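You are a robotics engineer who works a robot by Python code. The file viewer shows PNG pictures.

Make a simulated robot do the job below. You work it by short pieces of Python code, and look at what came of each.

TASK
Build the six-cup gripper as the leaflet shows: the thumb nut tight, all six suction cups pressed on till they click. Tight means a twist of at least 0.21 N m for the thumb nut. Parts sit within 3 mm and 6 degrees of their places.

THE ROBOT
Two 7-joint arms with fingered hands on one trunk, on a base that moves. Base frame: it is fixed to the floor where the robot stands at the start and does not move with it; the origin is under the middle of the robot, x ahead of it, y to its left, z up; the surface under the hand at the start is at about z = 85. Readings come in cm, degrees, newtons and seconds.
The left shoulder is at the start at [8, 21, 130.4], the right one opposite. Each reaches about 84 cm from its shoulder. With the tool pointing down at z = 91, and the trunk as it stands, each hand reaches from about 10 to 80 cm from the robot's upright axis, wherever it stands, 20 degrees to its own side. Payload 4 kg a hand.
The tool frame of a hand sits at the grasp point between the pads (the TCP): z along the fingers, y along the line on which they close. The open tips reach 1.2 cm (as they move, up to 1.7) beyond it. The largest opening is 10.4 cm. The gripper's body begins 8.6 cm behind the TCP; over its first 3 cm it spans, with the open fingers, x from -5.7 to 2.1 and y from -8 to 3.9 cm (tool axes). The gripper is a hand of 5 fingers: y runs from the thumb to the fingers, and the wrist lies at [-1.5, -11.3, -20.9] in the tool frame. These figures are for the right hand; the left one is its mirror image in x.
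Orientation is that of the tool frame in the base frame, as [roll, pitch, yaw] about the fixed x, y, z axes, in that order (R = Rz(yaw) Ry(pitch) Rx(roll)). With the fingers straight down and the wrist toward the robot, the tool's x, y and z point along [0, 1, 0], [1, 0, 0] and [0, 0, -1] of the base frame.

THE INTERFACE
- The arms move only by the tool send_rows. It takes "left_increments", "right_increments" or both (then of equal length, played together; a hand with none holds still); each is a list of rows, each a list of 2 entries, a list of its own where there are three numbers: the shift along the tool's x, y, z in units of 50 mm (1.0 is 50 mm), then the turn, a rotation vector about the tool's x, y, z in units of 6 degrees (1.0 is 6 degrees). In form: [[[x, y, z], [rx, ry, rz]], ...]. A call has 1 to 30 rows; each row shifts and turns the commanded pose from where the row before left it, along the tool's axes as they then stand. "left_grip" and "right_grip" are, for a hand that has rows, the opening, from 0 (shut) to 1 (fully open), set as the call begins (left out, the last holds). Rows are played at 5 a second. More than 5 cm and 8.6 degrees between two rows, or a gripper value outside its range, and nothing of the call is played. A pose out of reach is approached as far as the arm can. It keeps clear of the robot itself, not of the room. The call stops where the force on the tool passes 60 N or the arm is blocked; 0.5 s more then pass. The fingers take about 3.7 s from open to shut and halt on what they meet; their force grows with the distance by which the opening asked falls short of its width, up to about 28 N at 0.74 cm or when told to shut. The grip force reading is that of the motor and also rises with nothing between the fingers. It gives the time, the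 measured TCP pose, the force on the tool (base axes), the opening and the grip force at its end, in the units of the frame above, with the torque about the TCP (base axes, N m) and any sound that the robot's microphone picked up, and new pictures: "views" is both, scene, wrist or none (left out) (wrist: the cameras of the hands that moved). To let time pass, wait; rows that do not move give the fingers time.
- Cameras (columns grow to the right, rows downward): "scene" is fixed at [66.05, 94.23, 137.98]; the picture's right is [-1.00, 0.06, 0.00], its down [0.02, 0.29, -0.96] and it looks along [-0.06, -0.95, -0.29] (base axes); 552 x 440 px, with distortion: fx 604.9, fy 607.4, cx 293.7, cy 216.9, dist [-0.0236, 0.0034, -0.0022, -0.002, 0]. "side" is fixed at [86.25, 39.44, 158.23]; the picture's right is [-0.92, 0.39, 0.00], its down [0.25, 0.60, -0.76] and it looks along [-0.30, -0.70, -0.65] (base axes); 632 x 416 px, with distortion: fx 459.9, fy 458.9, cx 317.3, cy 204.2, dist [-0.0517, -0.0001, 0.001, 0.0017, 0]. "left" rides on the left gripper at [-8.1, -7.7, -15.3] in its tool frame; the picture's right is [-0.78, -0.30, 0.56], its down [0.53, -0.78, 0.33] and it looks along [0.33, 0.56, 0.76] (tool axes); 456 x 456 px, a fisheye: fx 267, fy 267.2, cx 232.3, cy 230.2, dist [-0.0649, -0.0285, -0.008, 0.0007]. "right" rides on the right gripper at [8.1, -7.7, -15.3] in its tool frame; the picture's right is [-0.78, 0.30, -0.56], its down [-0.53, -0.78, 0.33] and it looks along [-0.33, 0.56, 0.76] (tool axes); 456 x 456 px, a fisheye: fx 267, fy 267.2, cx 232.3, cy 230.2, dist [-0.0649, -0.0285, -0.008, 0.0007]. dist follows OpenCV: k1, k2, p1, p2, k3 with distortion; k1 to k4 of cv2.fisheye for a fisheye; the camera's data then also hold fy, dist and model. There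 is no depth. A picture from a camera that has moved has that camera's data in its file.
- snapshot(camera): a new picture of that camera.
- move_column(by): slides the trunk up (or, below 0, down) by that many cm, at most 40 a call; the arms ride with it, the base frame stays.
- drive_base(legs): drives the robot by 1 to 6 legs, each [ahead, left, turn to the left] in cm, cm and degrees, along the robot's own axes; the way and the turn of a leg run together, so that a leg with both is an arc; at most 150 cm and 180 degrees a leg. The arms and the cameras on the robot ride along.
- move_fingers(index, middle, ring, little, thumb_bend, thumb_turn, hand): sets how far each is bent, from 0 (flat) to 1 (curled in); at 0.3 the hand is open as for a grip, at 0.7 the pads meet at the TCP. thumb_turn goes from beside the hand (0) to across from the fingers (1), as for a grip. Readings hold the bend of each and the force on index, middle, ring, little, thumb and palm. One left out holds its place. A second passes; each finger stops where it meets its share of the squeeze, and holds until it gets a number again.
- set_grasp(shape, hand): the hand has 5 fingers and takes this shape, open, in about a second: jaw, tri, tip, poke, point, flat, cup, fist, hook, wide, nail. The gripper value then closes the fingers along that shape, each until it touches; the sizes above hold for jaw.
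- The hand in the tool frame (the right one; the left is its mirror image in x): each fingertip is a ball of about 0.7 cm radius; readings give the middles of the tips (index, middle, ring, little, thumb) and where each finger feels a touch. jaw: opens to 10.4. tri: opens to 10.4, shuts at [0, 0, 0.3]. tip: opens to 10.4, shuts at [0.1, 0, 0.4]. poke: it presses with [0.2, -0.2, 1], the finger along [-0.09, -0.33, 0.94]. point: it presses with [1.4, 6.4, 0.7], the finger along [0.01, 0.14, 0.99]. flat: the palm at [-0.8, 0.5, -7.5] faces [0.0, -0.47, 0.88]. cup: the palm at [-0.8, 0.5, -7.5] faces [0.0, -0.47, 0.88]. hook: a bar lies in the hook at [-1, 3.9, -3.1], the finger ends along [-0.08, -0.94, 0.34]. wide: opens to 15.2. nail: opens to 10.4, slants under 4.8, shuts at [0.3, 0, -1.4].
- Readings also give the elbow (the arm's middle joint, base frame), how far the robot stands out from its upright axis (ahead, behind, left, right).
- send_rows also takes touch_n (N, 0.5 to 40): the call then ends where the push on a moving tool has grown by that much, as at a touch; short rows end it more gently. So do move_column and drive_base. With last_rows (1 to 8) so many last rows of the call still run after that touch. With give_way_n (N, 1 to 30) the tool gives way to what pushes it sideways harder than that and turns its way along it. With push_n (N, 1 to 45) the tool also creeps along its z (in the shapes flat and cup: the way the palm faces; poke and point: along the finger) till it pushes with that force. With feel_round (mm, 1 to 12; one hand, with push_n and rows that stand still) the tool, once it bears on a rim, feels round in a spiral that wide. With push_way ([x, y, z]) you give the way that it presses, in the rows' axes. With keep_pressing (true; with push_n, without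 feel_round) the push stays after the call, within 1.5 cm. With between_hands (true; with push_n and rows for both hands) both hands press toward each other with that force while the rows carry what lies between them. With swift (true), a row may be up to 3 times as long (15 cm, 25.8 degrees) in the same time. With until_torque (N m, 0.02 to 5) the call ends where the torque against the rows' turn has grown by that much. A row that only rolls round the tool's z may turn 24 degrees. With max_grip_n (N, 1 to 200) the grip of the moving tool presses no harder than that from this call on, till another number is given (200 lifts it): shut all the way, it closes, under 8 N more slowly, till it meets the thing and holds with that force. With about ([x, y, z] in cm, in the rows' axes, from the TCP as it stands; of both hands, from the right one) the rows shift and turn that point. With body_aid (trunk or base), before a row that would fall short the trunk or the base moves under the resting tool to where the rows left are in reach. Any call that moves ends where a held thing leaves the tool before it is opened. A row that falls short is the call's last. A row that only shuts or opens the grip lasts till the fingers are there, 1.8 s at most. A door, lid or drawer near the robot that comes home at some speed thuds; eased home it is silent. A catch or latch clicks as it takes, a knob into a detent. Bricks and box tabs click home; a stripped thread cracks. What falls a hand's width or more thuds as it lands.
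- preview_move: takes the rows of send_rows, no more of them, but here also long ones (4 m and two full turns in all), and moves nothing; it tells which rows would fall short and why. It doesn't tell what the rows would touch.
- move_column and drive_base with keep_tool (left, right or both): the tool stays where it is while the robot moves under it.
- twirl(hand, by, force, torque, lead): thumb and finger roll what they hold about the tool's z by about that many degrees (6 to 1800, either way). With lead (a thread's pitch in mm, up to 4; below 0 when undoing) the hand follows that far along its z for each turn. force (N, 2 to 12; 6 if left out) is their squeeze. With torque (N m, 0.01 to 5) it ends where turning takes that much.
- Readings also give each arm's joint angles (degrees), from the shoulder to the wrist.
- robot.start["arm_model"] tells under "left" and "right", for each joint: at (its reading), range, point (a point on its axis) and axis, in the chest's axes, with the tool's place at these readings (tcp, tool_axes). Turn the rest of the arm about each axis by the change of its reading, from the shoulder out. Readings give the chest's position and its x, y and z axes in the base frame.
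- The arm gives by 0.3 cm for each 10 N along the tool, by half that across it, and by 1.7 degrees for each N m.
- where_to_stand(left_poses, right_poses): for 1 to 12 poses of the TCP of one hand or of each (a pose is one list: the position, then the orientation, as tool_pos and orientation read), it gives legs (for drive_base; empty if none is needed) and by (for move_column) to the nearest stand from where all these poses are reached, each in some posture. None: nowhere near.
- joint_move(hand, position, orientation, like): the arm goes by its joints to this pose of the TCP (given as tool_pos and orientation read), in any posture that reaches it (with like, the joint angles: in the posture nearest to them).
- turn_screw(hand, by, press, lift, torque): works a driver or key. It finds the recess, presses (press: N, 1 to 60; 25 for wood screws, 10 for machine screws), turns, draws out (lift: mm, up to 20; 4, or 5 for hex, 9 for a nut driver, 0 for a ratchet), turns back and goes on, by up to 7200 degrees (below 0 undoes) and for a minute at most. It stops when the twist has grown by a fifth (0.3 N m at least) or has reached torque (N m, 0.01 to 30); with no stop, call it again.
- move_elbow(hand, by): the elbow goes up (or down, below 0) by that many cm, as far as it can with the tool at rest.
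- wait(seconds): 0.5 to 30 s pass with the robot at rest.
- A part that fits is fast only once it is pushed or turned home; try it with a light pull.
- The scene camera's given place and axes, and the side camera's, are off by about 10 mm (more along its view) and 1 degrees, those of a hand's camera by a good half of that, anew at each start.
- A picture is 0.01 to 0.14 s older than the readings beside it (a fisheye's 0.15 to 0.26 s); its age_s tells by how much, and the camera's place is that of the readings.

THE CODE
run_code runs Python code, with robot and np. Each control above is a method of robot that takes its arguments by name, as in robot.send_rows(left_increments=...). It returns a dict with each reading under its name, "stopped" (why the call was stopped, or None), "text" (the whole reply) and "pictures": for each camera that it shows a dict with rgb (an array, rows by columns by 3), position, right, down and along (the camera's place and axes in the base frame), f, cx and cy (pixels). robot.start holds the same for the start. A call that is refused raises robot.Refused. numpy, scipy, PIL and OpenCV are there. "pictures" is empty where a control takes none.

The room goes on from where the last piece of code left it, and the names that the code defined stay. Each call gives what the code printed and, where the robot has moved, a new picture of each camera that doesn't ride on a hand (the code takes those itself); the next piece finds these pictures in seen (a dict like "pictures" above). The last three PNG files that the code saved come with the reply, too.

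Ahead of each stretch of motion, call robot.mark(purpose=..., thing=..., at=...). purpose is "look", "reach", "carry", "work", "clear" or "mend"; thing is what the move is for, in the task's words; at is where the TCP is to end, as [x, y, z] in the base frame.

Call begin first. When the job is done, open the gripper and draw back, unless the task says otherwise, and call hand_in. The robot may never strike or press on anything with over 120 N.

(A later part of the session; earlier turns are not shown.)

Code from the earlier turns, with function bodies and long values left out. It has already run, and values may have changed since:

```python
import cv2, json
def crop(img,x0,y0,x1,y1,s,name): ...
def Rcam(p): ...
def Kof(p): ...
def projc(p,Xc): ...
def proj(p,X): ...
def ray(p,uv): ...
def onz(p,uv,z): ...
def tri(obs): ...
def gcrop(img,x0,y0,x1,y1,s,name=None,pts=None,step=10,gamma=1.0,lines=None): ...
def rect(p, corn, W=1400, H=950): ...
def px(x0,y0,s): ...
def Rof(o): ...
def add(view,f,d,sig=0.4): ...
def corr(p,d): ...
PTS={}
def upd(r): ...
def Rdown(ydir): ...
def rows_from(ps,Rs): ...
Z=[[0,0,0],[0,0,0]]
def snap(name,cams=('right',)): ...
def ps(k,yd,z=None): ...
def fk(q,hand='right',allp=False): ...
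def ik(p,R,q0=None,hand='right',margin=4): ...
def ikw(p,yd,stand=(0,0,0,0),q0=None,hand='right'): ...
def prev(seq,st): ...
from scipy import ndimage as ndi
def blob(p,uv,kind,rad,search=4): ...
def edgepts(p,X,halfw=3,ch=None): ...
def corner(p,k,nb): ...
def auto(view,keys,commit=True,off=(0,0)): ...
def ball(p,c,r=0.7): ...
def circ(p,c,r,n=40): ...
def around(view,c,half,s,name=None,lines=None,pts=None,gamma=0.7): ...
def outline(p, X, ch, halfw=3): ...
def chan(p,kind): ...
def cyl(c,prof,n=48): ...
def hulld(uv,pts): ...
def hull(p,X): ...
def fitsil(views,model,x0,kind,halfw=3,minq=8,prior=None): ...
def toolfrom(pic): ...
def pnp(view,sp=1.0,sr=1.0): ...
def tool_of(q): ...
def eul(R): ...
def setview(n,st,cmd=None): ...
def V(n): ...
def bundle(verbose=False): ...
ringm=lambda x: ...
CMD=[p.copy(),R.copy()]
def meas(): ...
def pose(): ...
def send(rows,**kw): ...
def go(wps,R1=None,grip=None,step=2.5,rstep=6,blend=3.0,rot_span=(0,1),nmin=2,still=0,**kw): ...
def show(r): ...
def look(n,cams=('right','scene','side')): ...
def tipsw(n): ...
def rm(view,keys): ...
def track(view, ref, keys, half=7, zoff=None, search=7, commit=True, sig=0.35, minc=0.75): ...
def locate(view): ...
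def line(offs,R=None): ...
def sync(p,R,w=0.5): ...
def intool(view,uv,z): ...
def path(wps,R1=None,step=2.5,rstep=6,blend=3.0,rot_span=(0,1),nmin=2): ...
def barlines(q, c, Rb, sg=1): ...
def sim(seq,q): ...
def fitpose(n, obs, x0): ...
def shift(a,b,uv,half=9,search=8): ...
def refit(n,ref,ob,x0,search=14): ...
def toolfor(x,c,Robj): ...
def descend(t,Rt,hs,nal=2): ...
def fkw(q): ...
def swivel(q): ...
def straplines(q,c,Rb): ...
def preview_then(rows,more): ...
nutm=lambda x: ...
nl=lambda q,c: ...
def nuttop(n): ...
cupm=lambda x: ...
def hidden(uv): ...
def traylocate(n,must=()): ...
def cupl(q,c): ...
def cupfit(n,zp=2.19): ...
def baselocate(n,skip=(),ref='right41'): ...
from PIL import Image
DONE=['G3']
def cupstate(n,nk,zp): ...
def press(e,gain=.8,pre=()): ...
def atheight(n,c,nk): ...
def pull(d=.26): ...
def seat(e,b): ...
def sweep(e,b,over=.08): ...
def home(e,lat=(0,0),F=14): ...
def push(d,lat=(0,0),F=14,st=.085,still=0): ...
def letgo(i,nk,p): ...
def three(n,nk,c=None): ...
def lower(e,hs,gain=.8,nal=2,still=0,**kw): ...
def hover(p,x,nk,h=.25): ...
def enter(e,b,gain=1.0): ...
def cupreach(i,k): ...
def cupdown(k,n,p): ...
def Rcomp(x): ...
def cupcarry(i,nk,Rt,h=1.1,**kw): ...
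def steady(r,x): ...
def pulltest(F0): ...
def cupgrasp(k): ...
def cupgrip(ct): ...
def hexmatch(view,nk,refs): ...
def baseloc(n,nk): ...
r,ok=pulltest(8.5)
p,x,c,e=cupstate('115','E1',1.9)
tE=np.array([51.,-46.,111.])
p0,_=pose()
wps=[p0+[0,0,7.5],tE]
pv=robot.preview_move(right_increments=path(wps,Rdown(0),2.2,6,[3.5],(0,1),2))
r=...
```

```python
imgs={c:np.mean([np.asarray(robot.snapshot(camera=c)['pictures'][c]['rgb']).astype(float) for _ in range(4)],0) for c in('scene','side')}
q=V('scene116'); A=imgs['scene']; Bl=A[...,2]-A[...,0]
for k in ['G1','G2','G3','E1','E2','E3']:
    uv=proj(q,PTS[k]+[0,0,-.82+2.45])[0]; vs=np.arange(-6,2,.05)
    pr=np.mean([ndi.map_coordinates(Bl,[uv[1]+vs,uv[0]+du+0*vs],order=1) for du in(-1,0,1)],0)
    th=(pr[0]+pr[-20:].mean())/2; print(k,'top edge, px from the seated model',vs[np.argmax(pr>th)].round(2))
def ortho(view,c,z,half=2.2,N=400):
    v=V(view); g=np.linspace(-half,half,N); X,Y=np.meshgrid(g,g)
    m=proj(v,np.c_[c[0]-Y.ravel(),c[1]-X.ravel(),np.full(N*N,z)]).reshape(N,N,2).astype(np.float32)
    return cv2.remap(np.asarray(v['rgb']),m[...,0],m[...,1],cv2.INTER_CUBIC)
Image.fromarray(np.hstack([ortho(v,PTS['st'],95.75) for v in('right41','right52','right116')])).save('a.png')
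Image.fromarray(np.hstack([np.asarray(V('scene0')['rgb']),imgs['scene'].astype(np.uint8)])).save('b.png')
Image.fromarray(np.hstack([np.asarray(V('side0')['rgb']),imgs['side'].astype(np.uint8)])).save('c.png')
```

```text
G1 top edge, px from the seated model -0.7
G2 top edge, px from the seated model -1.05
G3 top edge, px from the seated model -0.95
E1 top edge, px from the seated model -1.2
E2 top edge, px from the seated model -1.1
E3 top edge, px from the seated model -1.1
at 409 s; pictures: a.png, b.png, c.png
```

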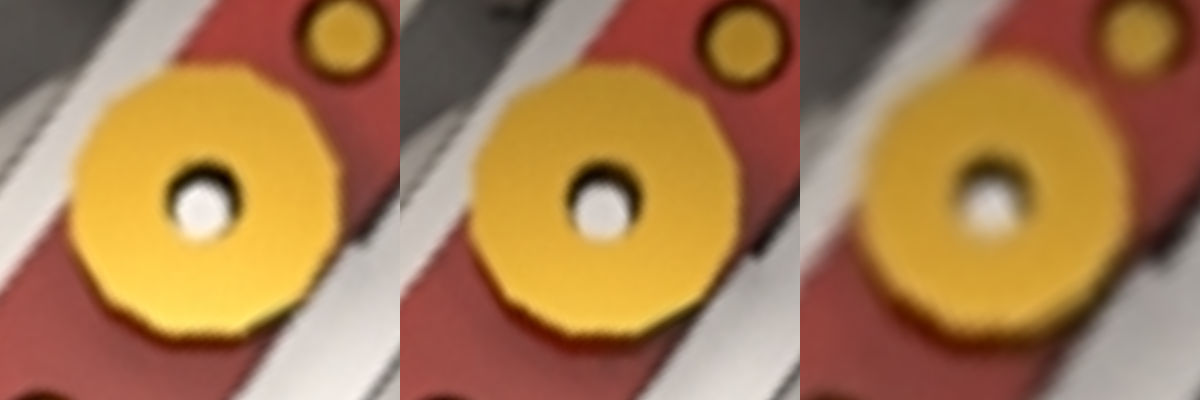

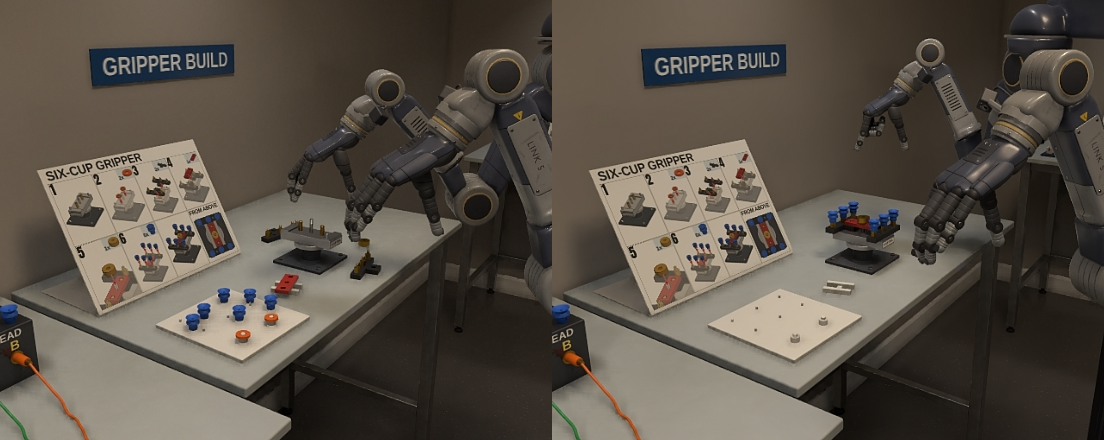

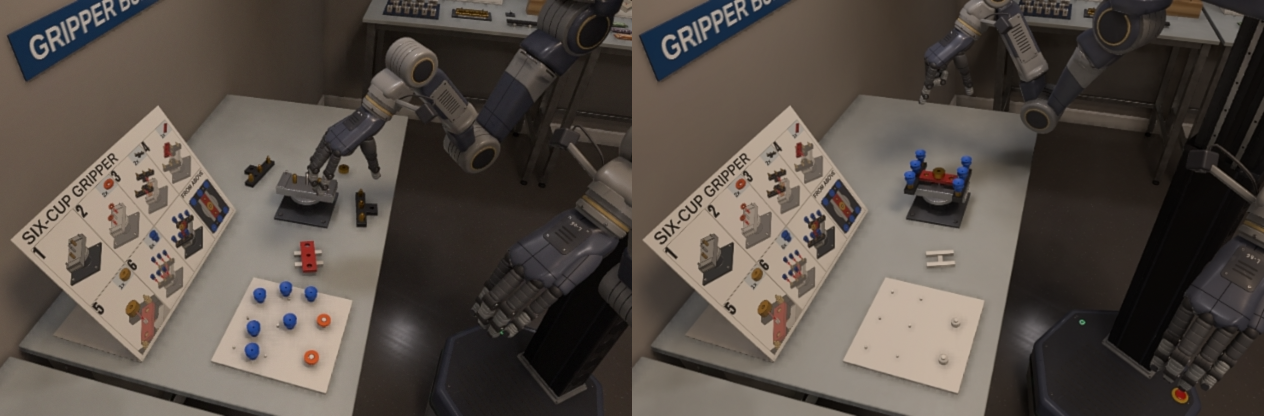

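Request:
hand_in()

```text
Handed in.
```

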